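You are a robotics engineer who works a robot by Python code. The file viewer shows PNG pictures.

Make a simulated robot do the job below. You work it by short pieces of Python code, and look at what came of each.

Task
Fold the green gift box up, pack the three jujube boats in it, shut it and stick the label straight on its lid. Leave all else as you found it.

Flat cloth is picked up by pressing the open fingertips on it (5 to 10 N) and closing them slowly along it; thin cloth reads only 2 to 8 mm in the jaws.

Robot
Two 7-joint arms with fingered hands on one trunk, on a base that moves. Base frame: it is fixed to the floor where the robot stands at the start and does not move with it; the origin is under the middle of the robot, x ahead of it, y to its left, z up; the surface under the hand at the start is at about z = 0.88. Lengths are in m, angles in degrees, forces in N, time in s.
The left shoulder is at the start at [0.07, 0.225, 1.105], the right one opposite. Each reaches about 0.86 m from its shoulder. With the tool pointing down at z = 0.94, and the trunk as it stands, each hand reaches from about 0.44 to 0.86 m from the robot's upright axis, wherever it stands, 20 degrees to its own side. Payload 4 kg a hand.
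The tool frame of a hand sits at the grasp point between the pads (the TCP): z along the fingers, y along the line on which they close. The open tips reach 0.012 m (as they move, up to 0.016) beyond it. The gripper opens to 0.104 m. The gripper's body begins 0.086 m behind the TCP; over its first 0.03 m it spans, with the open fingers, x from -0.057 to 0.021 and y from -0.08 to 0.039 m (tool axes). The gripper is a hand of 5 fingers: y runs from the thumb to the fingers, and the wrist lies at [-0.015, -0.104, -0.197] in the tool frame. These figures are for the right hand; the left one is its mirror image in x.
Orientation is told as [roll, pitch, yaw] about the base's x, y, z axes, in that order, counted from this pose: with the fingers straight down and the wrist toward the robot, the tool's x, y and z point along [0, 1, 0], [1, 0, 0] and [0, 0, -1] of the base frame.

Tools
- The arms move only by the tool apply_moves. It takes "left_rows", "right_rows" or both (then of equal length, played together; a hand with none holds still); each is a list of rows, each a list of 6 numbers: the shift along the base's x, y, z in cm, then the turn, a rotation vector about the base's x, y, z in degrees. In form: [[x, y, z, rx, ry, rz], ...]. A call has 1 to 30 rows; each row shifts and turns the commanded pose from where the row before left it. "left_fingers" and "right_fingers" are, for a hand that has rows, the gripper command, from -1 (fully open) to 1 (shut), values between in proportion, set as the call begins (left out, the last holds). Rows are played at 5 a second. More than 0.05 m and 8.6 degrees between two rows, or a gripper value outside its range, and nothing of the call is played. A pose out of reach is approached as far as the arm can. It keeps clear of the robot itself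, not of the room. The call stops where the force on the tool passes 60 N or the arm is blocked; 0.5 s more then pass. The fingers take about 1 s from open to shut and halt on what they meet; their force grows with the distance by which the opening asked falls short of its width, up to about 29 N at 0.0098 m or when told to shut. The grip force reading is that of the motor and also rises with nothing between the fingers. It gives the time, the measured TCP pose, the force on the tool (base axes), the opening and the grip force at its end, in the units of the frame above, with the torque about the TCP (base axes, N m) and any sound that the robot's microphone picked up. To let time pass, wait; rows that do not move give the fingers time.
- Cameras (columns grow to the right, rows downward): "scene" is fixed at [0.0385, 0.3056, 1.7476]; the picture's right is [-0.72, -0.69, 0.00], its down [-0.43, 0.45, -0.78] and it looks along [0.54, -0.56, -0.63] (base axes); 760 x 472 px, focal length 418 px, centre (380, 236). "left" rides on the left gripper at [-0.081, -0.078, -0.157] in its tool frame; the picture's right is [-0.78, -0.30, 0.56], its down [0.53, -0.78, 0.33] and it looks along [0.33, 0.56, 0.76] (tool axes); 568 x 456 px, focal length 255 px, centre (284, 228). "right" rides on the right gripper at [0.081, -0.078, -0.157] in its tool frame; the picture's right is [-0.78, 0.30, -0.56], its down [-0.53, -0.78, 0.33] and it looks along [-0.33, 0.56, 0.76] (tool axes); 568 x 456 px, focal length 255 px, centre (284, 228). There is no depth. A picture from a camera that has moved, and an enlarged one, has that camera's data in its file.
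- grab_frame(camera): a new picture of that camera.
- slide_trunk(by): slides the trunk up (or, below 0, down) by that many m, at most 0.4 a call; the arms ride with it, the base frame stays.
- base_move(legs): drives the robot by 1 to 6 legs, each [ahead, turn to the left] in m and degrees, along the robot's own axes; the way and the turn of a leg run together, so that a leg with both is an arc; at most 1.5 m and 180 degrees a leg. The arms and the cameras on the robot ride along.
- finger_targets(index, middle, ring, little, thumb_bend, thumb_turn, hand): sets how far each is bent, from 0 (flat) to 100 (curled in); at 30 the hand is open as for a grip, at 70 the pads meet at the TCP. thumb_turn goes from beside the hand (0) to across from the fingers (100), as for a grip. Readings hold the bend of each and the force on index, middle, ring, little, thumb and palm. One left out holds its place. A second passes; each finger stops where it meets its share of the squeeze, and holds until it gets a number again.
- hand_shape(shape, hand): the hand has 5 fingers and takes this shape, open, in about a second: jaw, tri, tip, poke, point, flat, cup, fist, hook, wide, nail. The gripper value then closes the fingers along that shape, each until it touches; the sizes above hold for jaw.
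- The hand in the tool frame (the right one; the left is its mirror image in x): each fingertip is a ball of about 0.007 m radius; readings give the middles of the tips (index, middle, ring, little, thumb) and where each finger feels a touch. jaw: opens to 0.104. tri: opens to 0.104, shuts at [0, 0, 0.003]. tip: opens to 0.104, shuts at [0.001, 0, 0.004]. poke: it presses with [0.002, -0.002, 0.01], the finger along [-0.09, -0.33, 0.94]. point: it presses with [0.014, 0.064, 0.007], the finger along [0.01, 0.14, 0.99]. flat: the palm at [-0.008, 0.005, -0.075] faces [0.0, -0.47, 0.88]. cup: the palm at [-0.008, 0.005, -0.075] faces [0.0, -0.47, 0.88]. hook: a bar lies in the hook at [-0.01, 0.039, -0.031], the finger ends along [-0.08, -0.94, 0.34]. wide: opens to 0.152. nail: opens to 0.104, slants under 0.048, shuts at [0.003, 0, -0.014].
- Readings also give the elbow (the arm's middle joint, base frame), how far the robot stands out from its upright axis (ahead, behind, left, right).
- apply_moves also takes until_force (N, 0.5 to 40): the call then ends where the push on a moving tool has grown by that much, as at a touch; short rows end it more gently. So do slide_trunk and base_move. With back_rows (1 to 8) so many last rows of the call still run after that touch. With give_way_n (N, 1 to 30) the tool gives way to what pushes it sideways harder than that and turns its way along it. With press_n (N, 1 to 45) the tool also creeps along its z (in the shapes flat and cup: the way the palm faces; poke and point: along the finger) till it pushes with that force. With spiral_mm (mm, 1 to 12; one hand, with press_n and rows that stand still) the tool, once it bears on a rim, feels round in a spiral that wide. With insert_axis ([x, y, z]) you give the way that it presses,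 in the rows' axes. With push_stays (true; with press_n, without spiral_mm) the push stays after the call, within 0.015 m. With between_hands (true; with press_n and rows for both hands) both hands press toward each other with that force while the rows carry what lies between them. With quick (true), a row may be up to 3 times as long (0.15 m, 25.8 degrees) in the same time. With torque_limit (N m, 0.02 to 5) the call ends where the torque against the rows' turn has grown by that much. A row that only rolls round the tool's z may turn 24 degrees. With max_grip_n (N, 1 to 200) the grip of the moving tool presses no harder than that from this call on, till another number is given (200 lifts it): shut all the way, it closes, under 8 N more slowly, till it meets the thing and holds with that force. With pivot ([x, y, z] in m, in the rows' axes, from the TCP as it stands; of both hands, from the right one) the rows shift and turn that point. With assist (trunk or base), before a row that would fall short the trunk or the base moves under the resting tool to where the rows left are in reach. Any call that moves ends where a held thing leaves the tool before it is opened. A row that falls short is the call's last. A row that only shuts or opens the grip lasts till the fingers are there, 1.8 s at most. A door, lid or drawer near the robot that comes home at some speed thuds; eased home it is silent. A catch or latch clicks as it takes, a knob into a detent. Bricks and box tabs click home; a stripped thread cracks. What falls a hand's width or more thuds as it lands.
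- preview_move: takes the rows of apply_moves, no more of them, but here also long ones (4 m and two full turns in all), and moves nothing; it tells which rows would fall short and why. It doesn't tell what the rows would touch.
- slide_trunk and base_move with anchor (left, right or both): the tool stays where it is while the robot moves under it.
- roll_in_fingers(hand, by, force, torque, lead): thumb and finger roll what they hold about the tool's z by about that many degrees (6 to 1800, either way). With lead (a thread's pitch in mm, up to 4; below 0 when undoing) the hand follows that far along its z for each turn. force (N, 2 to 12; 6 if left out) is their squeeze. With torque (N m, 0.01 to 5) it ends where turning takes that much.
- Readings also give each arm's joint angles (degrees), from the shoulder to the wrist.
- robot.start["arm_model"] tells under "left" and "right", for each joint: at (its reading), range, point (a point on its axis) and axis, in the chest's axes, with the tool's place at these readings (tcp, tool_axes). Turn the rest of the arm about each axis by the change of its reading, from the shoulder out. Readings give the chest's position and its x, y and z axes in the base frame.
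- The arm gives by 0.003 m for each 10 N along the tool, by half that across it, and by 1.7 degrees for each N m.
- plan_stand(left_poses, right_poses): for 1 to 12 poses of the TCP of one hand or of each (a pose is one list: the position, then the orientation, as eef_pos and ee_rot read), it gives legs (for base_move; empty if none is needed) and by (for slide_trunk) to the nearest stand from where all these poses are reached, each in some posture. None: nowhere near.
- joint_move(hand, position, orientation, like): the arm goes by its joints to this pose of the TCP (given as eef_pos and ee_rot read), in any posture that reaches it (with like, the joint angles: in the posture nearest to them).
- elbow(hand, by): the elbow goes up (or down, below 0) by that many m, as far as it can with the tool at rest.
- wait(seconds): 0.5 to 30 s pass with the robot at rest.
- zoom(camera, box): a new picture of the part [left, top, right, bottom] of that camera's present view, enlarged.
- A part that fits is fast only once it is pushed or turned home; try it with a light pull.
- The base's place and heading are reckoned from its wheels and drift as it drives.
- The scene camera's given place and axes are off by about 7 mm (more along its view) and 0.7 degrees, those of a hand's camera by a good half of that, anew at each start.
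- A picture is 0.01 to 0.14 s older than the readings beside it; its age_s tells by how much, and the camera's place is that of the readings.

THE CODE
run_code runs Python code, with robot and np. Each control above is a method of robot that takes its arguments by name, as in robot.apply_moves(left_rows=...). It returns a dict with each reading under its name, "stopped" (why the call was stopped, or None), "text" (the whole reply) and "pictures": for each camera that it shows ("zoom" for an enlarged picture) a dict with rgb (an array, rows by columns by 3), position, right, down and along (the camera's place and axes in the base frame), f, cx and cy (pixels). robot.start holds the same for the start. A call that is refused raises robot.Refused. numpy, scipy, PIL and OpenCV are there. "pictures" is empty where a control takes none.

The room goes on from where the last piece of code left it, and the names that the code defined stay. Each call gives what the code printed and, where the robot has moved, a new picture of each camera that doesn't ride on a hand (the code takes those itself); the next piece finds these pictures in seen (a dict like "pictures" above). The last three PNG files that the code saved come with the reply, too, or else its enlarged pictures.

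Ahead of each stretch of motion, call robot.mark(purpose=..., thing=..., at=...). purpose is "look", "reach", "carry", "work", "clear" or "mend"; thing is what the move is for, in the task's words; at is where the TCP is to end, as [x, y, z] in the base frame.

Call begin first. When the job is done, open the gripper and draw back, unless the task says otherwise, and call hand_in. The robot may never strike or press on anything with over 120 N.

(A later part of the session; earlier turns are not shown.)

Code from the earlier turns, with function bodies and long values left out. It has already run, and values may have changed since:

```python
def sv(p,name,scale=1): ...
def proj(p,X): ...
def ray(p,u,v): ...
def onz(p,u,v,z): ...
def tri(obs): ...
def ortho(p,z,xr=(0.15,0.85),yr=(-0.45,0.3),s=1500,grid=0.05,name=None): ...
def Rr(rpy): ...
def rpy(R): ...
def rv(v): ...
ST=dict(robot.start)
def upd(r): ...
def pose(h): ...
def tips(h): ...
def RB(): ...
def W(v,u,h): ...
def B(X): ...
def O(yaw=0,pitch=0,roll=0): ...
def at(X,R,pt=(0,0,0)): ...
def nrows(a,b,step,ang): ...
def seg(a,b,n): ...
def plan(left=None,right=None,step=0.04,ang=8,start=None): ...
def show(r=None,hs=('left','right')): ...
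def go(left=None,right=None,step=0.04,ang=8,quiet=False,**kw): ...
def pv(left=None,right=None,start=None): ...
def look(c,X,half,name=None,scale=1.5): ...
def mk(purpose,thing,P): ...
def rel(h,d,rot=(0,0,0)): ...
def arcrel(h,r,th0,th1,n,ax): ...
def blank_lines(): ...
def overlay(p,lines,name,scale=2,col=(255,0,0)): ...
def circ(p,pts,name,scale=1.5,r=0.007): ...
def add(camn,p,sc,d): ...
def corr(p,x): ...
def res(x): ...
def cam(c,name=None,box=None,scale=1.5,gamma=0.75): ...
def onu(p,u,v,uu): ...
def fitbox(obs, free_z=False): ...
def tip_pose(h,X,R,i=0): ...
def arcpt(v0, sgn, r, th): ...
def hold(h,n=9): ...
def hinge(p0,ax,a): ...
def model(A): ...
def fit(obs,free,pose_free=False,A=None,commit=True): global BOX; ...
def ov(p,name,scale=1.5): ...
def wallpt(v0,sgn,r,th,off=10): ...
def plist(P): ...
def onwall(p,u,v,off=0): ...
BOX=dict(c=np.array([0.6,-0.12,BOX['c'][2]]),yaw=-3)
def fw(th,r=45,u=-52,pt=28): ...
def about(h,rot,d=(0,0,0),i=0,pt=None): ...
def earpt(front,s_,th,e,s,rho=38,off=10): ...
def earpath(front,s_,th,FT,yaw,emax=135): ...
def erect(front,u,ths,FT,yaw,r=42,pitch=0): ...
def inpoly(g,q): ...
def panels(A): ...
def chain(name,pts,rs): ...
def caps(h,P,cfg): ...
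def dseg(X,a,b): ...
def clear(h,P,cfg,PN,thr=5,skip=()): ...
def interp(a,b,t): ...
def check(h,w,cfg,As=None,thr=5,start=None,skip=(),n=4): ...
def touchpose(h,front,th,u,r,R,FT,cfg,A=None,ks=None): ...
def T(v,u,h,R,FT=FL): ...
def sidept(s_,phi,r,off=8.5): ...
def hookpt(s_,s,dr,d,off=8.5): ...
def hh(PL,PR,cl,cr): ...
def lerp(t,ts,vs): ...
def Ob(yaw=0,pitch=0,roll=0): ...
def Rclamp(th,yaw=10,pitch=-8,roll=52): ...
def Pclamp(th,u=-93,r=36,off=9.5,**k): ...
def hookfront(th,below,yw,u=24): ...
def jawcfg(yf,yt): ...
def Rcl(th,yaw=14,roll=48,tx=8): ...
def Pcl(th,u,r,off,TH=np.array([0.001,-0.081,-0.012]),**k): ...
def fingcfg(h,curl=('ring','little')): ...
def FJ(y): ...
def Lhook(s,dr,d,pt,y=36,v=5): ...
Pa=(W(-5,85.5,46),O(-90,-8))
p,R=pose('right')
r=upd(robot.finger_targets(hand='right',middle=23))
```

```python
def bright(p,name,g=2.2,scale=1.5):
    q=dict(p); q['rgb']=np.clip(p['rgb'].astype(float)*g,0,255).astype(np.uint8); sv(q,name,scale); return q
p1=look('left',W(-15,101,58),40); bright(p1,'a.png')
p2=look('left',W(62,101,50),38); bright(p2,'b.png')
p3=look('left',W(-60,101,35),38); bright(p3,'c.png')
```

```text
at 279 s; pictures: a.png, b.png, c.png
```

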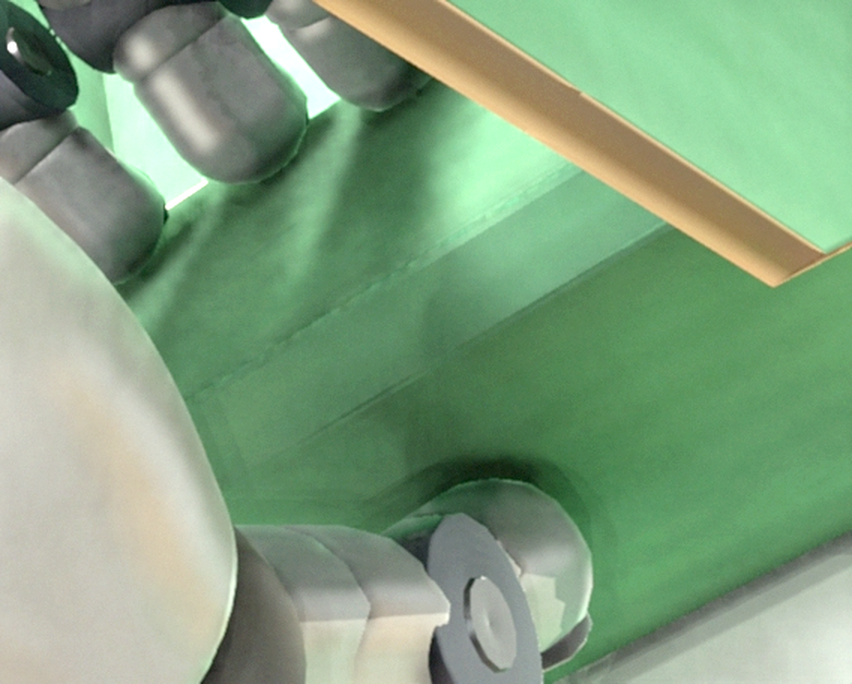

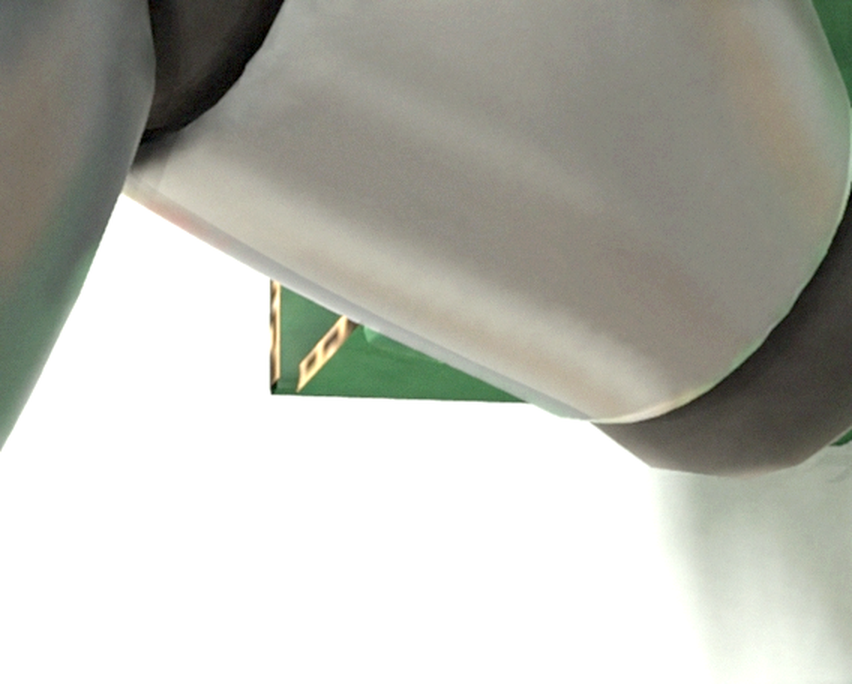

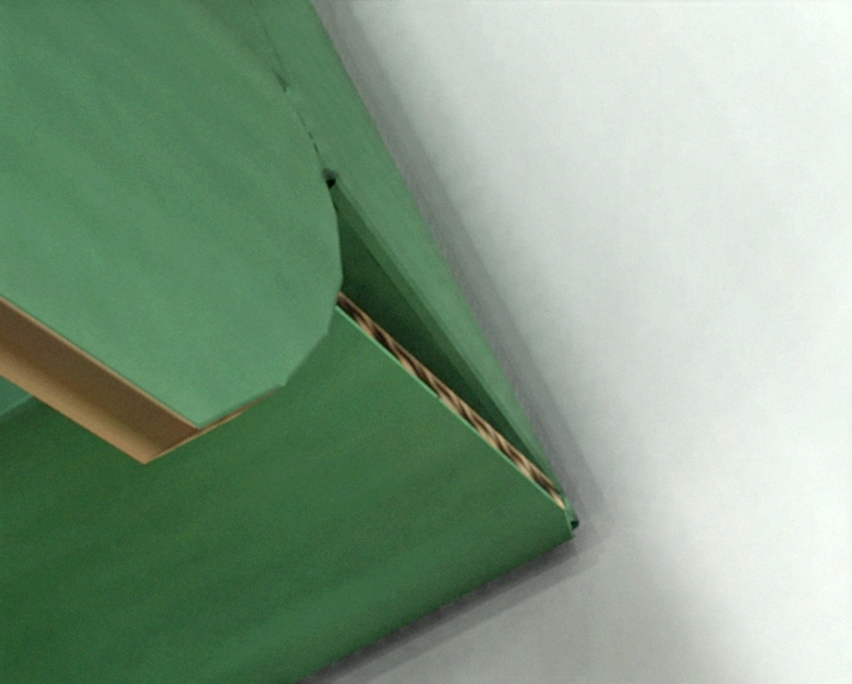

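```python
def rayB(p,u,v,sc=1.5):
    return (np.array(p['position'])-BOX['c'])@RB()*1000, ray(p,u/sc,v/sc)@RB()
def at_h(p,u,v,h): o,d=rayB(p,u,v); return np.round(o+d*(h-o[2])/d[2],1)
def at_u(p,u,v,uu): o,d=rayB(p,u,v); return np.round(o+d*(uu-o[1])/d[1],1)
def at_v(p,u,v,vv): o,d=rayB(p,u,v); return np.round(o+d*(vv-o[0])/d[0],1)
print('cam',rayB(p1,0,0)[0])
print('s2',[at_h(p1,*x,58.5) for x in((670,226),(440,360),(300,442))])
print('s3',[at_h(p1,*x,63.5) for x in((585,168),(400,272),(190,400))])
print('panel end',[at_h(p1,*x,28) for x in((335,100),(205,185))])
print('bottom',[at_h(p1,*x,-2) for x in((850,532),(600,660))],[at_h(p3,*x,-2) for x in((575,535),(300,682))])
print('F top',at_h(p2,272,392,54),'ear top',at_h(p2,303,385,53),at_h(p2,350,320,55),'sideF',at_h(p2,368,338,58))
print('back edge',at_v(p3,565,512,-58.6),at_v(p3,338,310,-58.6),'B top',at_h(p3,330,182,55))
```

```text
cam [-87.56833032 190.40256896 189.81913699]
s2 [array([-37.7, 103. ,  58.5]), array([-15.9, 103. ,  58.5]), array([ -1.6, 103. ,  58.5])]
s3 [array([-34.7,  98.1,  63.5]), array([-17.1,  97.5,  63.5]), array([ 4.7, 97.5, 63.5])]
panel end [array([ 5.3, 47.4, 28. ]), array([23.9, 47.5, 28. ])]
bottom [array([-21.6, 103.2,  -2. ]), array([  7.9, 103.2,  -2. ])] [array([-57.4, 102.6,  -2. ]), array([-29.6, 103.2,  -2. ])]
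F top [77.8 99.6 54. ] ear top [ 74.8 100.   53. ] [66.3 97.9 55. ] sideF [ 60.6 102.5  58. ]
back edge [-58.6 103.6   4.8] [-58.6 105.1  52.3] B top [-62.5  97.4  55. ]
at 279 s; pictures: none, as the robot has not moved
```

```python
PR=about('right',[0,-4.5,0],d=(0,0,-2),i=4)
print(B(PR[0]),rpy(PR[1]))
r=pv(right=[PR])
mk('work','front wall of the gift box',PR)
r=go(right=[PR],step=0.004,ang=1.5); show(None,['left'])
p,R=pose('right'); print([B(p+R@np.array(t)) for t in ST['right_touch'] if t is not None],ST['right_bend'])
pl=look('left',W(0,100,30),110,'b.png'); pr=look('right',W(0,0,30),120,'c.png')
```

```text
[  20.1 -104.8    9.8] [ 29.718658   -37.18608404  10.02369525]
every row is in reach
right fingertips at the last pose, as now bent (base frame): [[0.601, -0.186, 0.964], [0.614, -0.195, 0.948], [0.518, -0.255, 0.925], [0.521, -0.266, 0.924], [0.46, -0.153, 0.939]]
stopped: None t 280.1
  > right joints allow a turn about the tool's z of: [40.0, -210.0]
right tcpB [  20.3 -105.8    7.8] rot [29.8, -36.4, 9.7] F(box) [ 0.6 -0.1  2. ] gap 0.132 ff [0.0, 3.7, 0.0, 0.1, 1.8, 0.0]
   index [ 69.6 -72.1  75.1] mid [ 84.5 -75.9  51.5] thumb [-73.7 -97.5  52.8] q [-4.5, 29.3, -3.1, 134.2, 58.7, -46.9, 3.7]
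left tcpB [-5.7 88.4 42.8] rot [-0.5, -7.2, -113.1] F(box) [-2.1  0.9  2. ] gap 0.0403 ff [2.1, 2.0, 0.1, 0.0, 2.3, 0.0]
   index [-11.5  61.   42.4] mid [ 5.5 58.2 42. ] thumb [ -5.8 112.3  36.8] q [65.6, 38.8, -54.0, 99.2, 107.2, -82.7, -47.2]
[array([ 76.3, -84.7,  55.3]), array([-65. , -99.2,  52.1])] [7.0, 16.0, 100.0, 100.0, 44.0, 40.0]
at 280 s; pictures: scene, b.png, c.png
```

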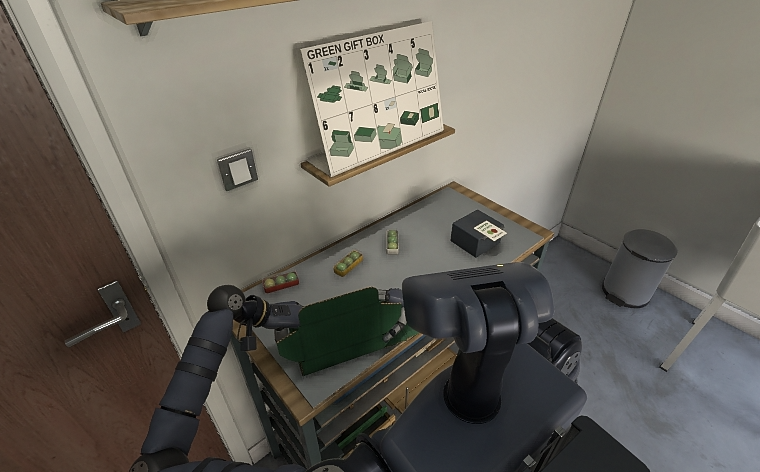

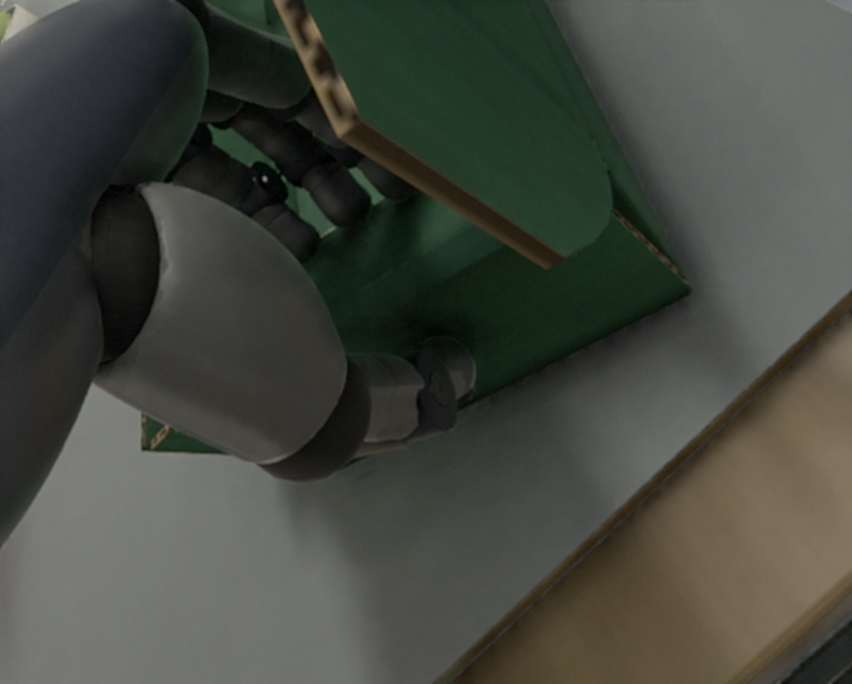

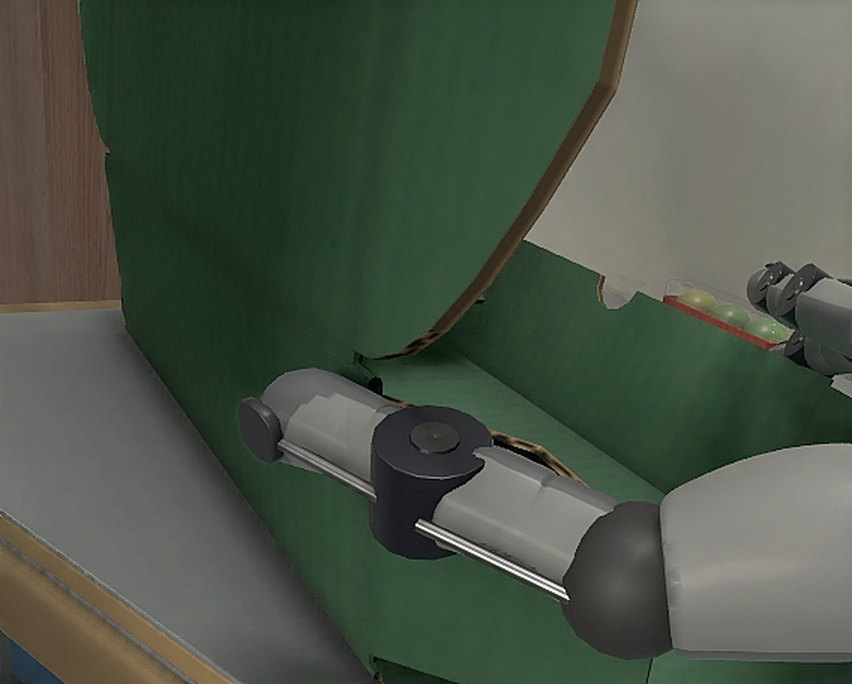

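```python
r=upd(robot.finger_targets(hand='right',middle=27)); show(r)
p,R=pose('right'); print([B(p+R@np.array(t)) for t in ST['right_touch'] if t is not None],ST['right_bend'])
pl=look('left',W(0,100,30),110,'b.png'); pr=look('right',W(0,0,30),120,'c.png')
```

```text
stopped: None t 281.1
left tcpB [-5.7 88.3 42.9] rot [-0.5, -7.2, -113.1] F(box) [-1.4 -0.6  2.8] gap 0.0384 ff [2.4, 2.6, 0.1, 0.0, 3.4, 0.1]
   index [-12.7  60.8  42.9] mid [ 5.5 58.1 42.1] thumb [ -5.8 112.2  36.9] q [65.6, 38.8, -54.0, 99.2, 107.2, -82.6, -47.1]
right tcpB [  20.1 -106.9    6.4] rot [29.8, -36.4, 9.8] F(box) [1.8 0.7 3.1] gap 0.1316 ff [0.1, 4.1, 0.0, 0.0, 1.7, 0.0]
   index [ 69.4 -73.1  73.7] mid [ 82.  -77.7  49.8] thumb [-73.4 -99.1  56.6] q [-4.4, 29.4, -3.1, 134.0, 58.8, -46.9, 3.6]
[array([ 74.7, -86.8,  54.7]), array([-65.2, -99.8,  55.5])] [7.0, 17.0, 100.0, 100.0, 48.0, 37.0]
at 281 s; pictures: scene, b.png, c.png
```

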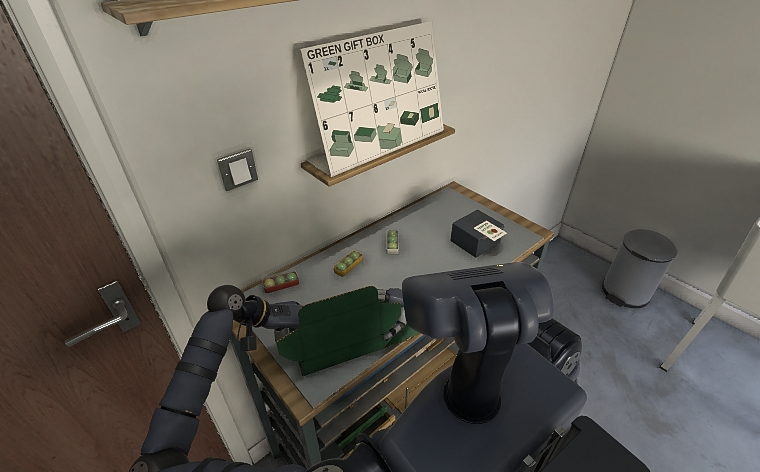

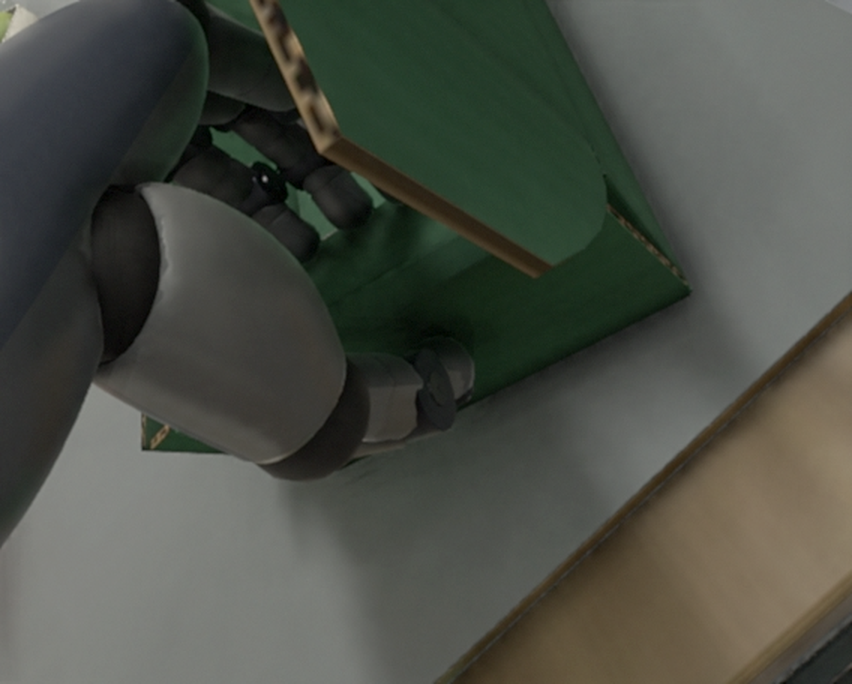

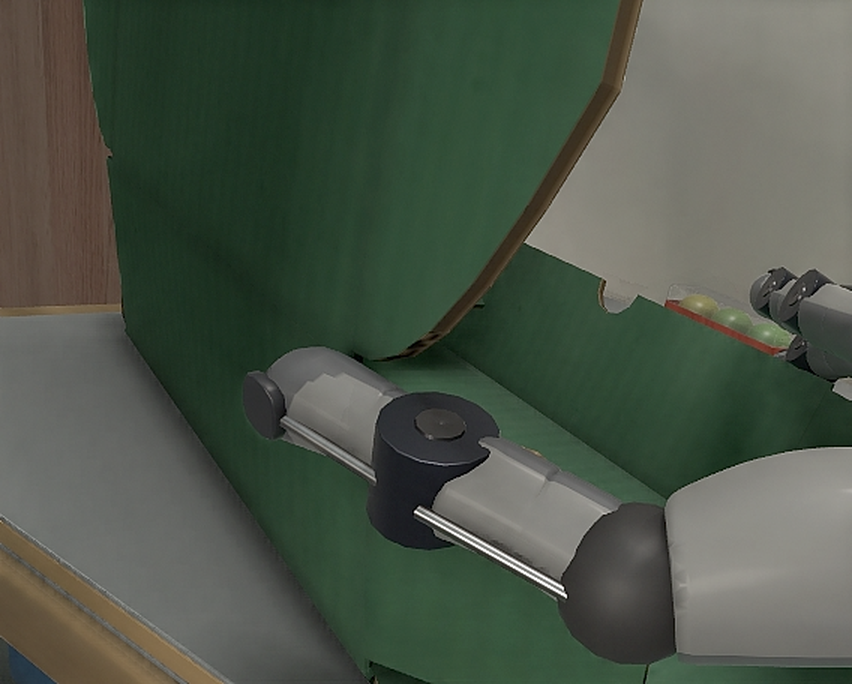

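```python
mk('mend','left inner wall of the gift box',W(-5,86,50))
r=go(left=[(W(-5,86.5,48.5),O(-90,-19))],step=0.004,ang=3,left_fingers=0.27); show(None,['right'])
p,R=pose('right'); print([B(p+R@np.array(t)) for t in ST['right_touch'] if t is not None],ST['right_bend'])
pl=look('left',W(0,100,30),110,'b.png'); pr=look('right',W(0,0,30),120,'c.png')
```

```text
stopped: None t 282.4
  > left joints allow a turn about the tool's z of: [130.0, -200.0]
left tcpB [-3.7 86.8 50.4] rot [0.2, -19.0, -113.5] F(box) [-0.3  3.1  0.2] gap 0.0381 ff [0.3, 0.4, 0.0, 0.1, 3.7, 0.1]
   index [-10.6  58.8  55. ] mid [ 6.3 58.5 55.3] thumb [ -3.5 112.8  39.1] q [59.3, 40.3, -48.5, 97.4, 114.5, -79.0, -54.4]
right tcpB [  20.2 -106.8    6.5] rot [29.9, -36.2, 9.7] F(box) [ 1.4 -0.9  2.4] gap 0.1317 ff [0.1, 3.9, 0.0, 0.0, 1.7, 0.1]
   index [ 69.7 -73.   73.6] mid [ 82.2 -77.7  49.7] thumb [-73.  -99.9  57.4] q [-4.4, 29.3, -3.1, 134.1, 58.7, -46.9, 3.7]
[array([ 75. , -86.2,  53.9]), array([-65.6, -99.5,  56.6])] [7.0, 17.0, 100.0, 100.0, 48.0, 37.0]
at 282 s; pictures: scene, b.png, c.png
```

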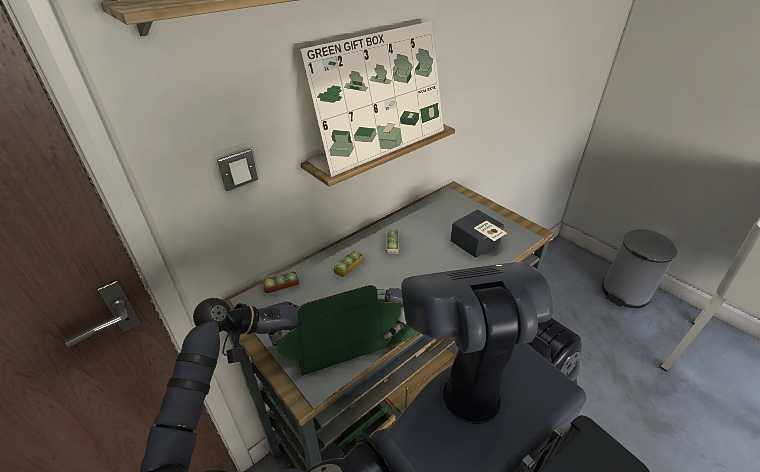

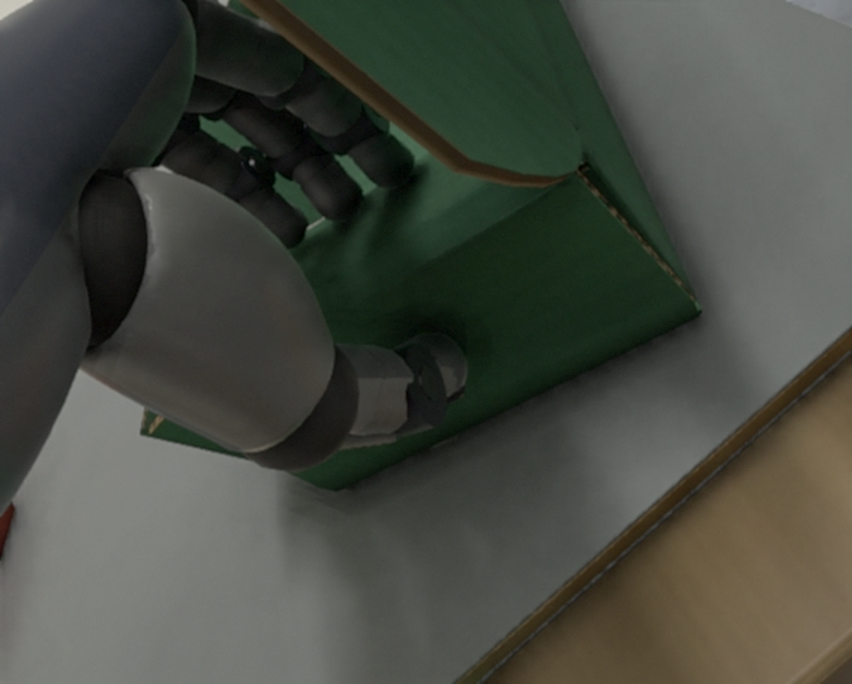

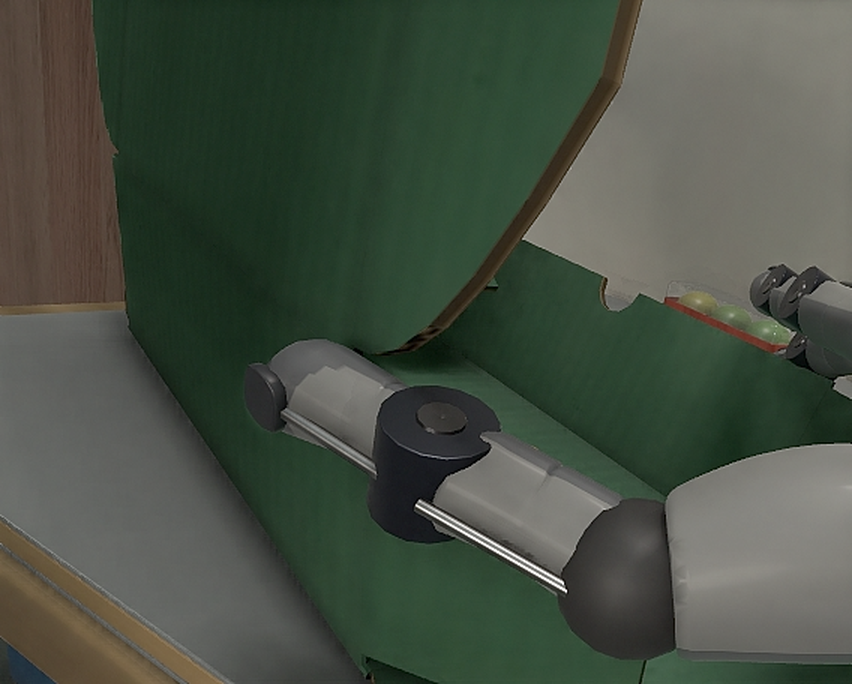

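```python
p1=look('left',W(-52,101,58),38); bright(p1,'a.png')
p2=look('left',W(62,101,50),38); bright(p2,'b.png')
p3=look('right',W(50,60,40),38); bright(p3,'c.png')
print(ST['left_fingertips'],ST['left_touch'],ST['right_gripper_force'])
```

```text
[[-0.007, 0.0279, 0.0048], [0.0099, 0.0283, 0.0046], [0.0281, 0.0259, -0.0003], [0.0432, 0.0254, -0.0114], [0.0002, -0.0283, 0.0022]] [None, [0.0137, 0.025, 0.0114], None, None, [-0.0001, -0.0215, 0.0052]] 3.2
at 282 s; pictures: a.png, b.png, c.png
```

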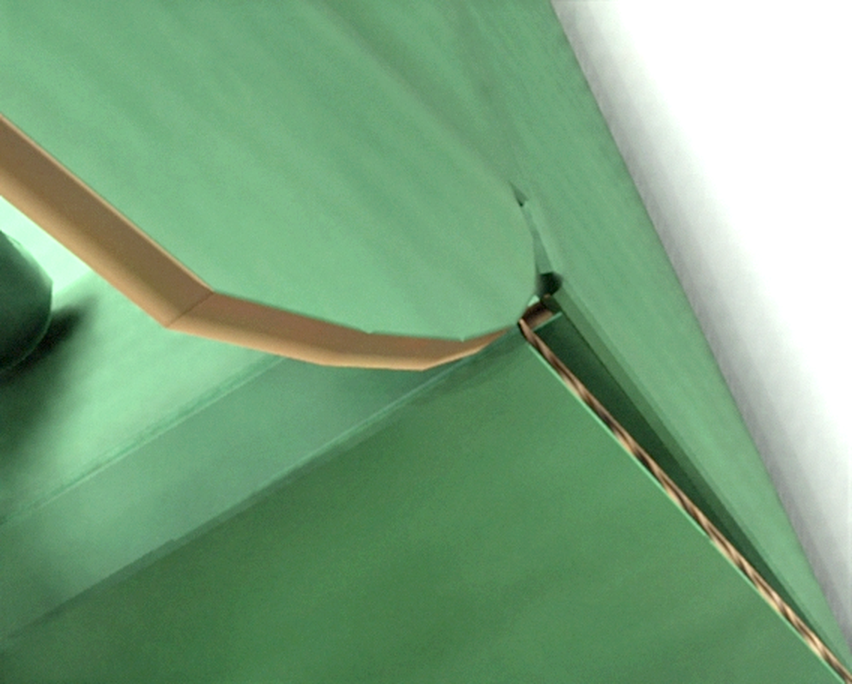

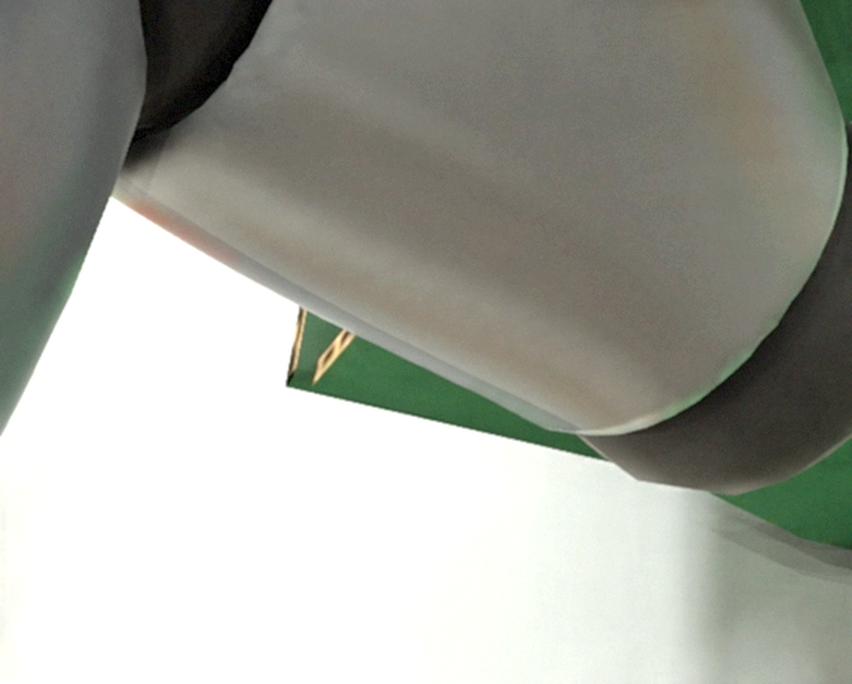

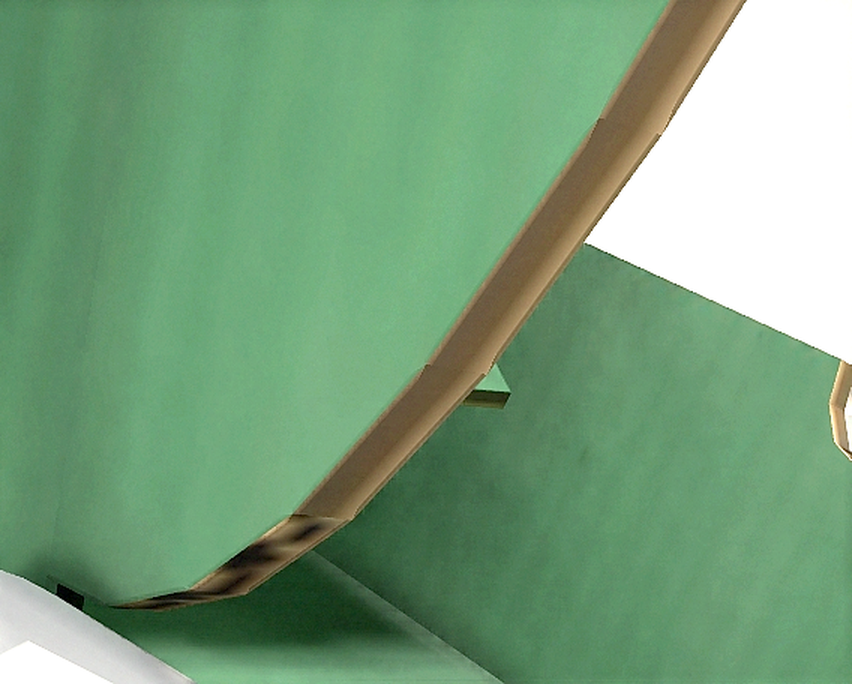

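```python
print('cam',rayB(p1,0,0)[0])
print('s2 low',[at_h(p1,*x,58.2) for x in((520,335),(190,545),(0,645))])
print('s2 up',[at_h(p1,*x,59.3) for x in((430,378),(170,540))])
print('s3',[at_h(p1,*x,63.5) for x in((280,362),(140,445),(0,522))])
print('ear top back',at_h(p1,558,313,54),at_h(p1,535,328,54))
print('F top',at_h(p2,288,385,53),'ear top',at_h(p2,314,383,53),at_h(p2,355,335,54.5),at_u(p2,314,383,101.5),at_u(p2,355,335,101.5))
print('panel corner',at_v(p3,510,393,51.5),at_v(p3,497,365,51.7))
print('floor crease',at_h(p3,320,555,0),at_h(p3,500,680,0), 'Ftop',at_h(p3,585,243,55),at_h(p3,840,358,55))
```

```text
cam [-88.11726561 217.61962895 168.15886167]
s2 low [array([-58.1, 105.1,  58.2]), array([-30.1, 106.1,  58.2]), array([-12.7, 104.8,  58.2])]
s2 up [array([-51.5, 105.3,  59.3]), array([-29.1, 105.7,  59.3])]
s3 [array([-42.8, 100.5,  63.5]), array([-30.5, 100.1,  63.5]), array([-17.6,  99.1,  63.5])]
ear top back [-60.1 100.8  54. ] [-58.1 100.9  54. ]
F top [78.1 98.9 53. ] ear top [ 74.3 100.4  53. ] [67.3 99.4 54.5] [ 72.7 101.5  54.1] [ 64.5 101.5  56.5]
panel corner [51.5 43.3 38.4] [51.7 47.5 40.9]
floor crease [56.5 91.7  0. ] [56.1 41.7  0. ] Ftop [71.7 62.1 55. ] [72.3  7.2 55. ]
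at 282 s; pictures: none, as the robot has not moved
```

```python
mk('work','front wall of the gift box',pose('right'))
r=upd(robot.apply_moves(right_rows=[[0,0,0,0,0,0]],max_grip_n=200))
r=upd(robot.finger_targets(hand='right',middle=27,thumb_turn=48)); show(r)
p,R=pose('right'); print([B(p+R@np.array(t)) for t in ST['right_touch'] if t is not None],ST['right_bend'],ST['right_gripper_force'])
pl=look('left',W(0,100,30),110,'b.png'); pr=look('right',W(0,0,30),120,'c.png')
```

```text
stopped: None t 284.1
left tcpB [-3.2 87.4 49.8] rot [0.3, -19.0, -113.4] F(box) [-0.3  4.2  0.5] gap 0.035 ff [0.3, 1.6, 0.0, 0.0, 6.6, 0.0]
   index [-9.9 60.  54.2] mid [ 8.4 59.9 53.7] thumb [ -3.3 110.1  38.9] q [59.3, 40.4, -48.4, 97.3, 114.5, -79.0, -54.4]
right tcpB [  20.1 -106.8    8.7] rot [29.9, -36.5, 9.8] F(box) [ 1.2 -2.3  3.5] gap 0.1296 ff [0.1, 6.7, 0.1, 0.0, 3.9, 0.0]
   index [ 69.3 -73.1  76.1] mid [ 80.3 -79.8  48.6] thumb [-71.5 -99.2  57.8] q [-4.4, 29.4, -3.0, 134.0, 59.1, -46.6, 3.4]
[array([ 73.4, -88.3,  55.1]), array([ -64.7, -100.8,   57.4])] [7.0, 20.0, 100.0, 100.0, 55.0, 38.0] 5.2
at 284 s; pictures: scene, b.png, c.png
```

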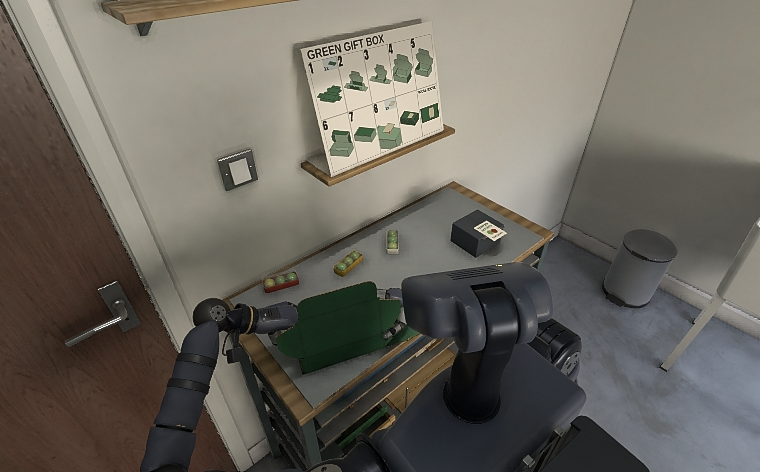

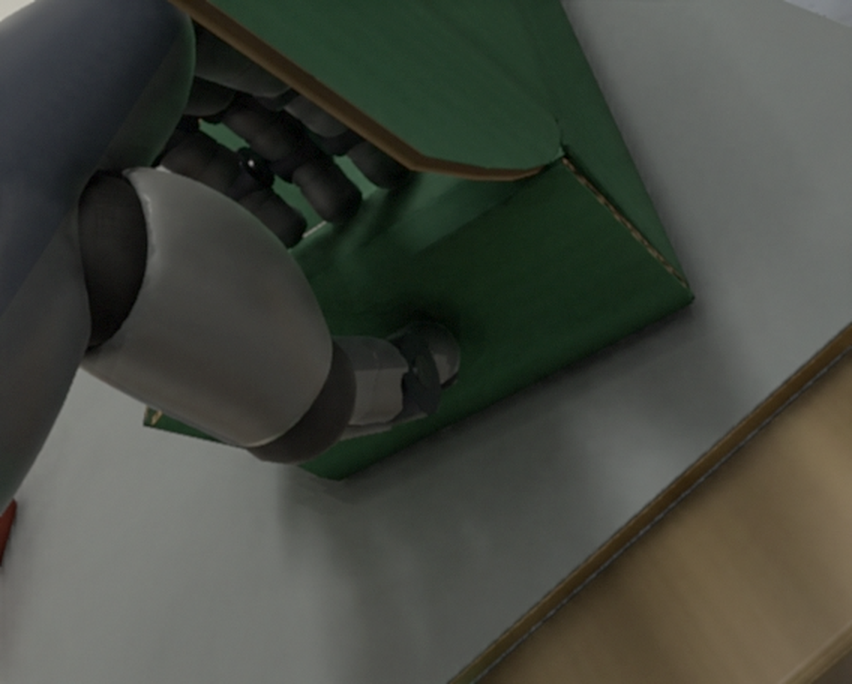

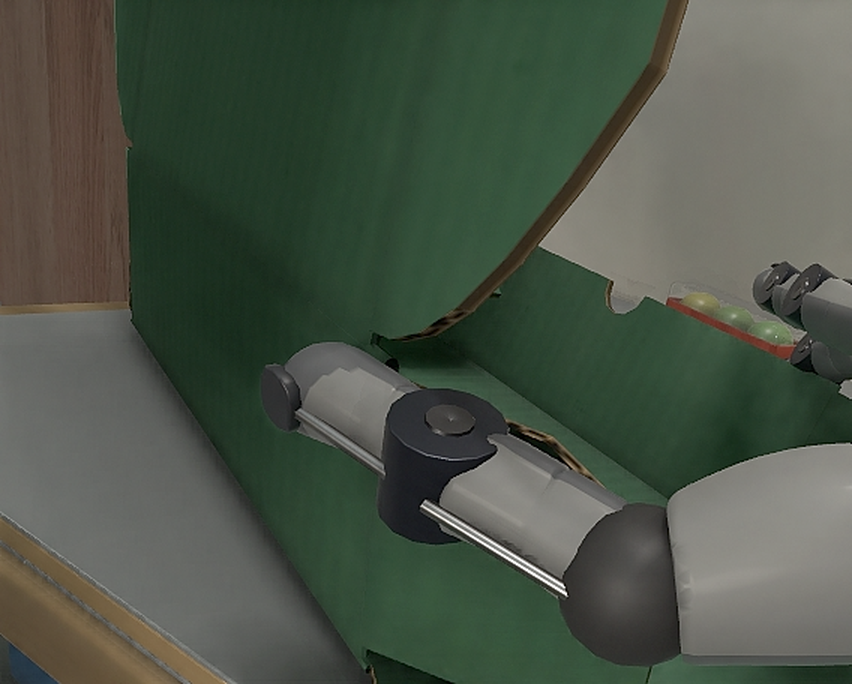

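```python
p1=look('scene',W(50,100,45),20); bright(p1,'a.png',1.8)
p2=look('left',W(60,101,30),60); bright(p2,'b.png')
p3=look('right',W(60,-60,45),70); bright(p3,'c.png',1.6)
print(ST['left_fingertips'],ST['left_touch'],ST['left_gripper_force'])
```

```text
[[-0.0068, 0.0273, 0.0048], [0.0115, 0.0273, 0.0054], [0.0281, 0.0259, -0.0003], [0.0432, 0.0254, -0.0114], [0.0, -0.025, 0.003]] [[-0.0062, 0.0224, 0.0097], [0.0112, 0.0254, 0.0118], None, None, [-0.0003, -0.0193, 0.0052]] 0.2
at 284 s; pictures: a.png, b.png, c.png
```

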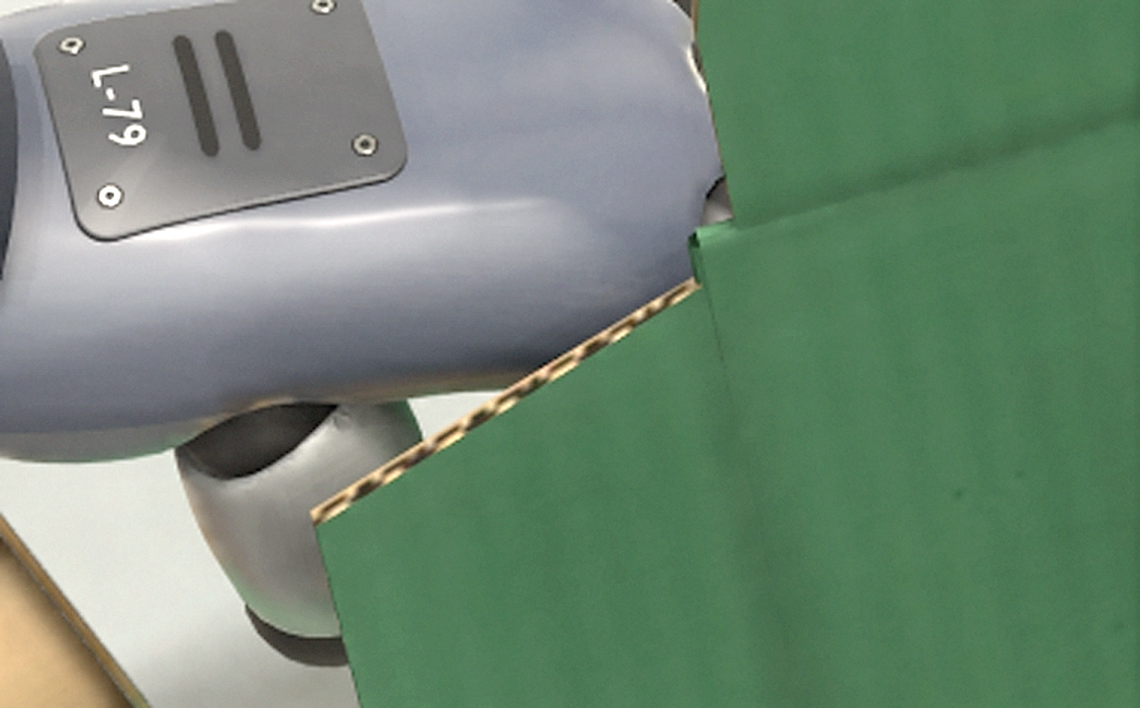

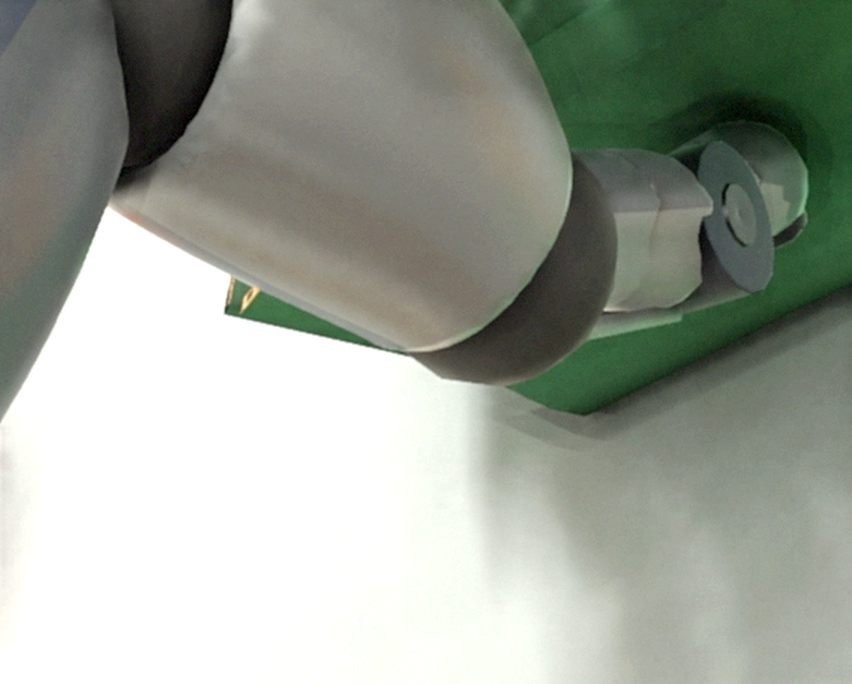

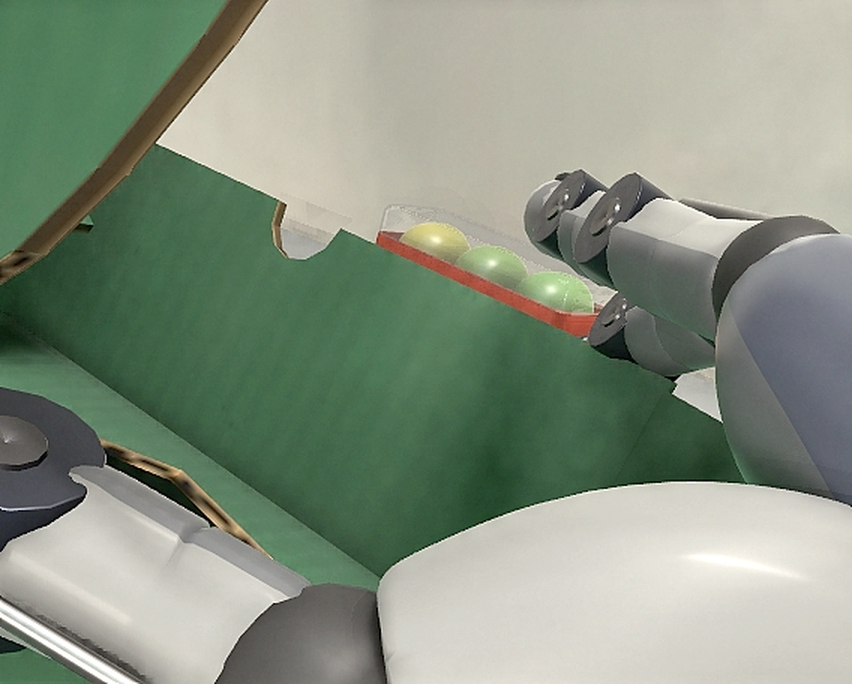

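```python
fit([(p1,1.5,{'lidtipL':(695,237),'dL1':(316,518)}),
     (pl,1.5,{'cBL':(692,296),'FtopL':(146,424),'cFL':(341,475),'sideBL':(563,157)}),
     (pr,1.5,{'cBL':(133,318),'cBR':(369,668),'nL':(611,280),'nR':(648,297),'BtopL':(129,147),'BtopR':(392,363)}),
     (p3,1.5,{'FtopR':(676,380),'inFL':(93,226)})],['b','l','f','sL','sL3','ty','dz','tx'],True)
ov(pl,'b.png'); ov(pr,'c.png'); show()
```

```text
{'b': 87.8, 'l': 7.1, 'f': 75.4, 'sL': 90.7, 'sL3': 73.6, 'ty': 1.8, 'dz': 1.6, 'tx': -0.3} c [ 0.5656 -0.0944  0.8905] yaw -24.3 res [-1.1  0.6 -0.2 -0.3 -2.  -3.1 -0.6  0.2 -4.5 -0.7 -3.4 -0.  -1.3  0.9
 -0.7 -1.6 -0.6  0.2 -0.2  0.3 -0.8  1.9  0.7  1.2 -0.1  0.4 -0.3 -0.2]
left tcpB [-5.1 89.7 49.8] rot [0.3, -19.0, -113.4] F(box) [-0.4  4.2  0.5] gap 0.035 ff [0.3, 1.6, 0.0, 0.0, 6.6, 0.0]
   index [-11.4  62.2  54.2] mid [ 6.9 62.4 53.7] thumb [ -5.4 112.4  38.9] q [59.3, 40.4, -48.4, 97.3, 114.5, -79.0, -54.4]
right tcpB [  20.8 -104.2    8.7] rot [29.9, -36.5, 9.8] F(box) [ 1.3 -2.3  3.5] gap 0.1296 ff [0.1, 6.7, 0.1, 0.0, 3.9, 0.0]
   index [ 69.5 -69.8  76.1] mid [ 80.6 -76.4  48.6] thumb [-71.  -97.8  57.8] q [-4.4, 29.4, -3.0, 134.0, 59.1, -46.6, 3.4]
at 284 s; pictures: b.png, c.png
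```

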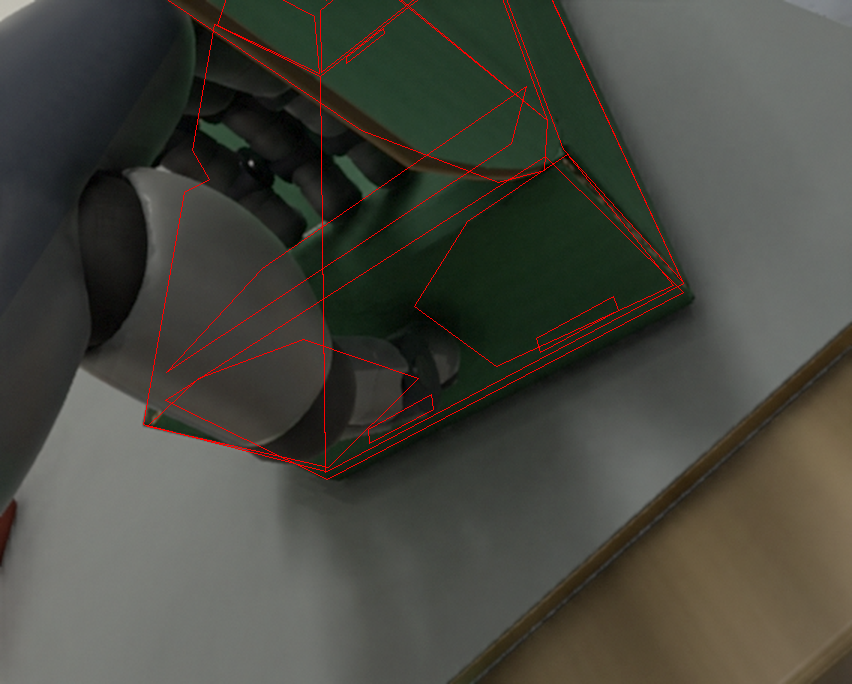

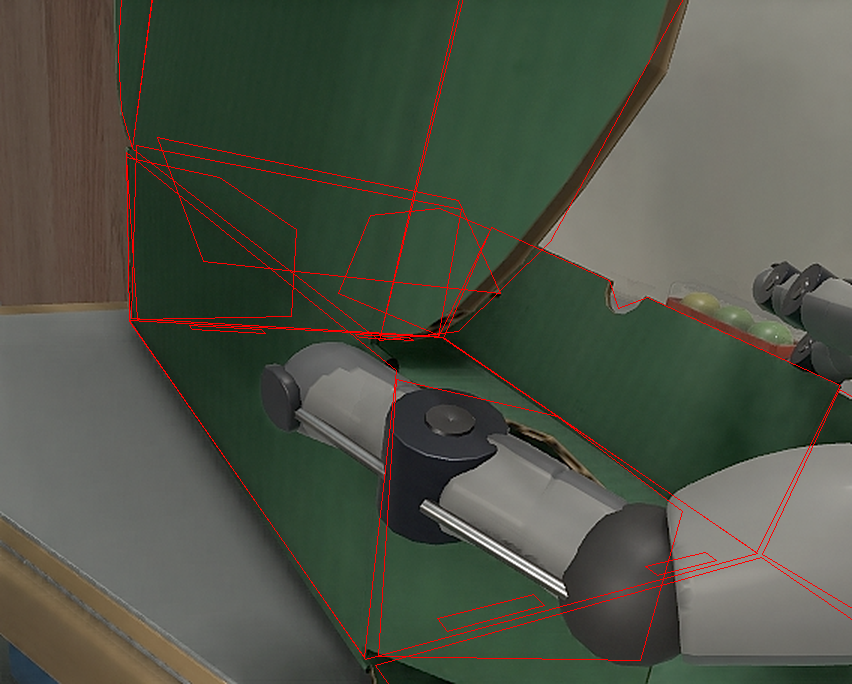

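```python
P=at(W(6,57,68),O(-90,-24),FJ(32.5)); print(B(P[0]),'thumb',B(P[0]+P[1]@np.array([0,-0.0325,0.003])))
mk('mend','left inner wall of the gift box',P)
r=go(left=[P],step=0.004,ang=3,left_fingers=0.05); 
r=upd(robot.wait(seconds=0.6)); show()
p,R=pose('right'); print([B(p+R@np.array(t)) for t in ST['right_touch'] if t is not None],ST['right_bend'],ST['right_gripper_force'])
pl=look('left',W(0,100,30),110,'b.png'); pr=look('right',W(0,0,30),120,'c.png')
```

```text
[-5.  88.5 58.9] thumb [ -5.  117.   42.9]
stopped: None t 285.3
  > left joints allow a turn about the tool's z of: [130.0, -210.0]
left tcpB [-5.1 87.2 57.9] rot [-0.5, -23.7, -114.2] F(box) [ 0.7  1.9 -0.4] gap 0.0486 ff [0.0, 0.0, 0.1, 0.1, 1.3, 0.1]
   index [-11.7  54.1  67.4] mid [ 5.4 54.9 67.2] thumb [ -4.5 113.   43.5] q [57.9, 39.7, -46.4, 95.4, 118.4, -79.4, -56.8]
left tcpB [-5.2 87.2 58. ] rot [-0.5, -23.7, -114.2] F(box) [-0.1 -0.3 -0.5] gap 0.0483 ff [0.0, 0.1, 0.1, 0.0, 1.2, 0.0]
   index [-11.8  54.1  67.5] mid [ 5.3 54.9 67.3] thumb [ -5.1 113.4  43.4] q [57.9, 39.7, -46.4, 95.4, 118.3, -79.4, -56.7]
right tcpB [  20.6 -104.5    9. ] rot [29.9, -36.5, 9.8] F(box) [ 1.3 -0.9  3.6] gap 0.1289 ff [0.1, 5.6, 0.0, 0.1, 2.1, 0.1]
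   index [ 69.3 -70.1  76.4] mid [ 80.5 -76.7  48.9] thumb [-71.3 -98.   59.2] q [-4.4, 29.4, -3.0, 134.1, 59.0, -46.7, 3.5]
[array([ 72.4, -88.2,  55.4]), array([ -62.3, -100.2,   58.2])] [7.0, 20.0, 100.0, 100.0, 55.0, 37.0] 4.5
at 286 s; pictures: scene, b.png, c.png
```

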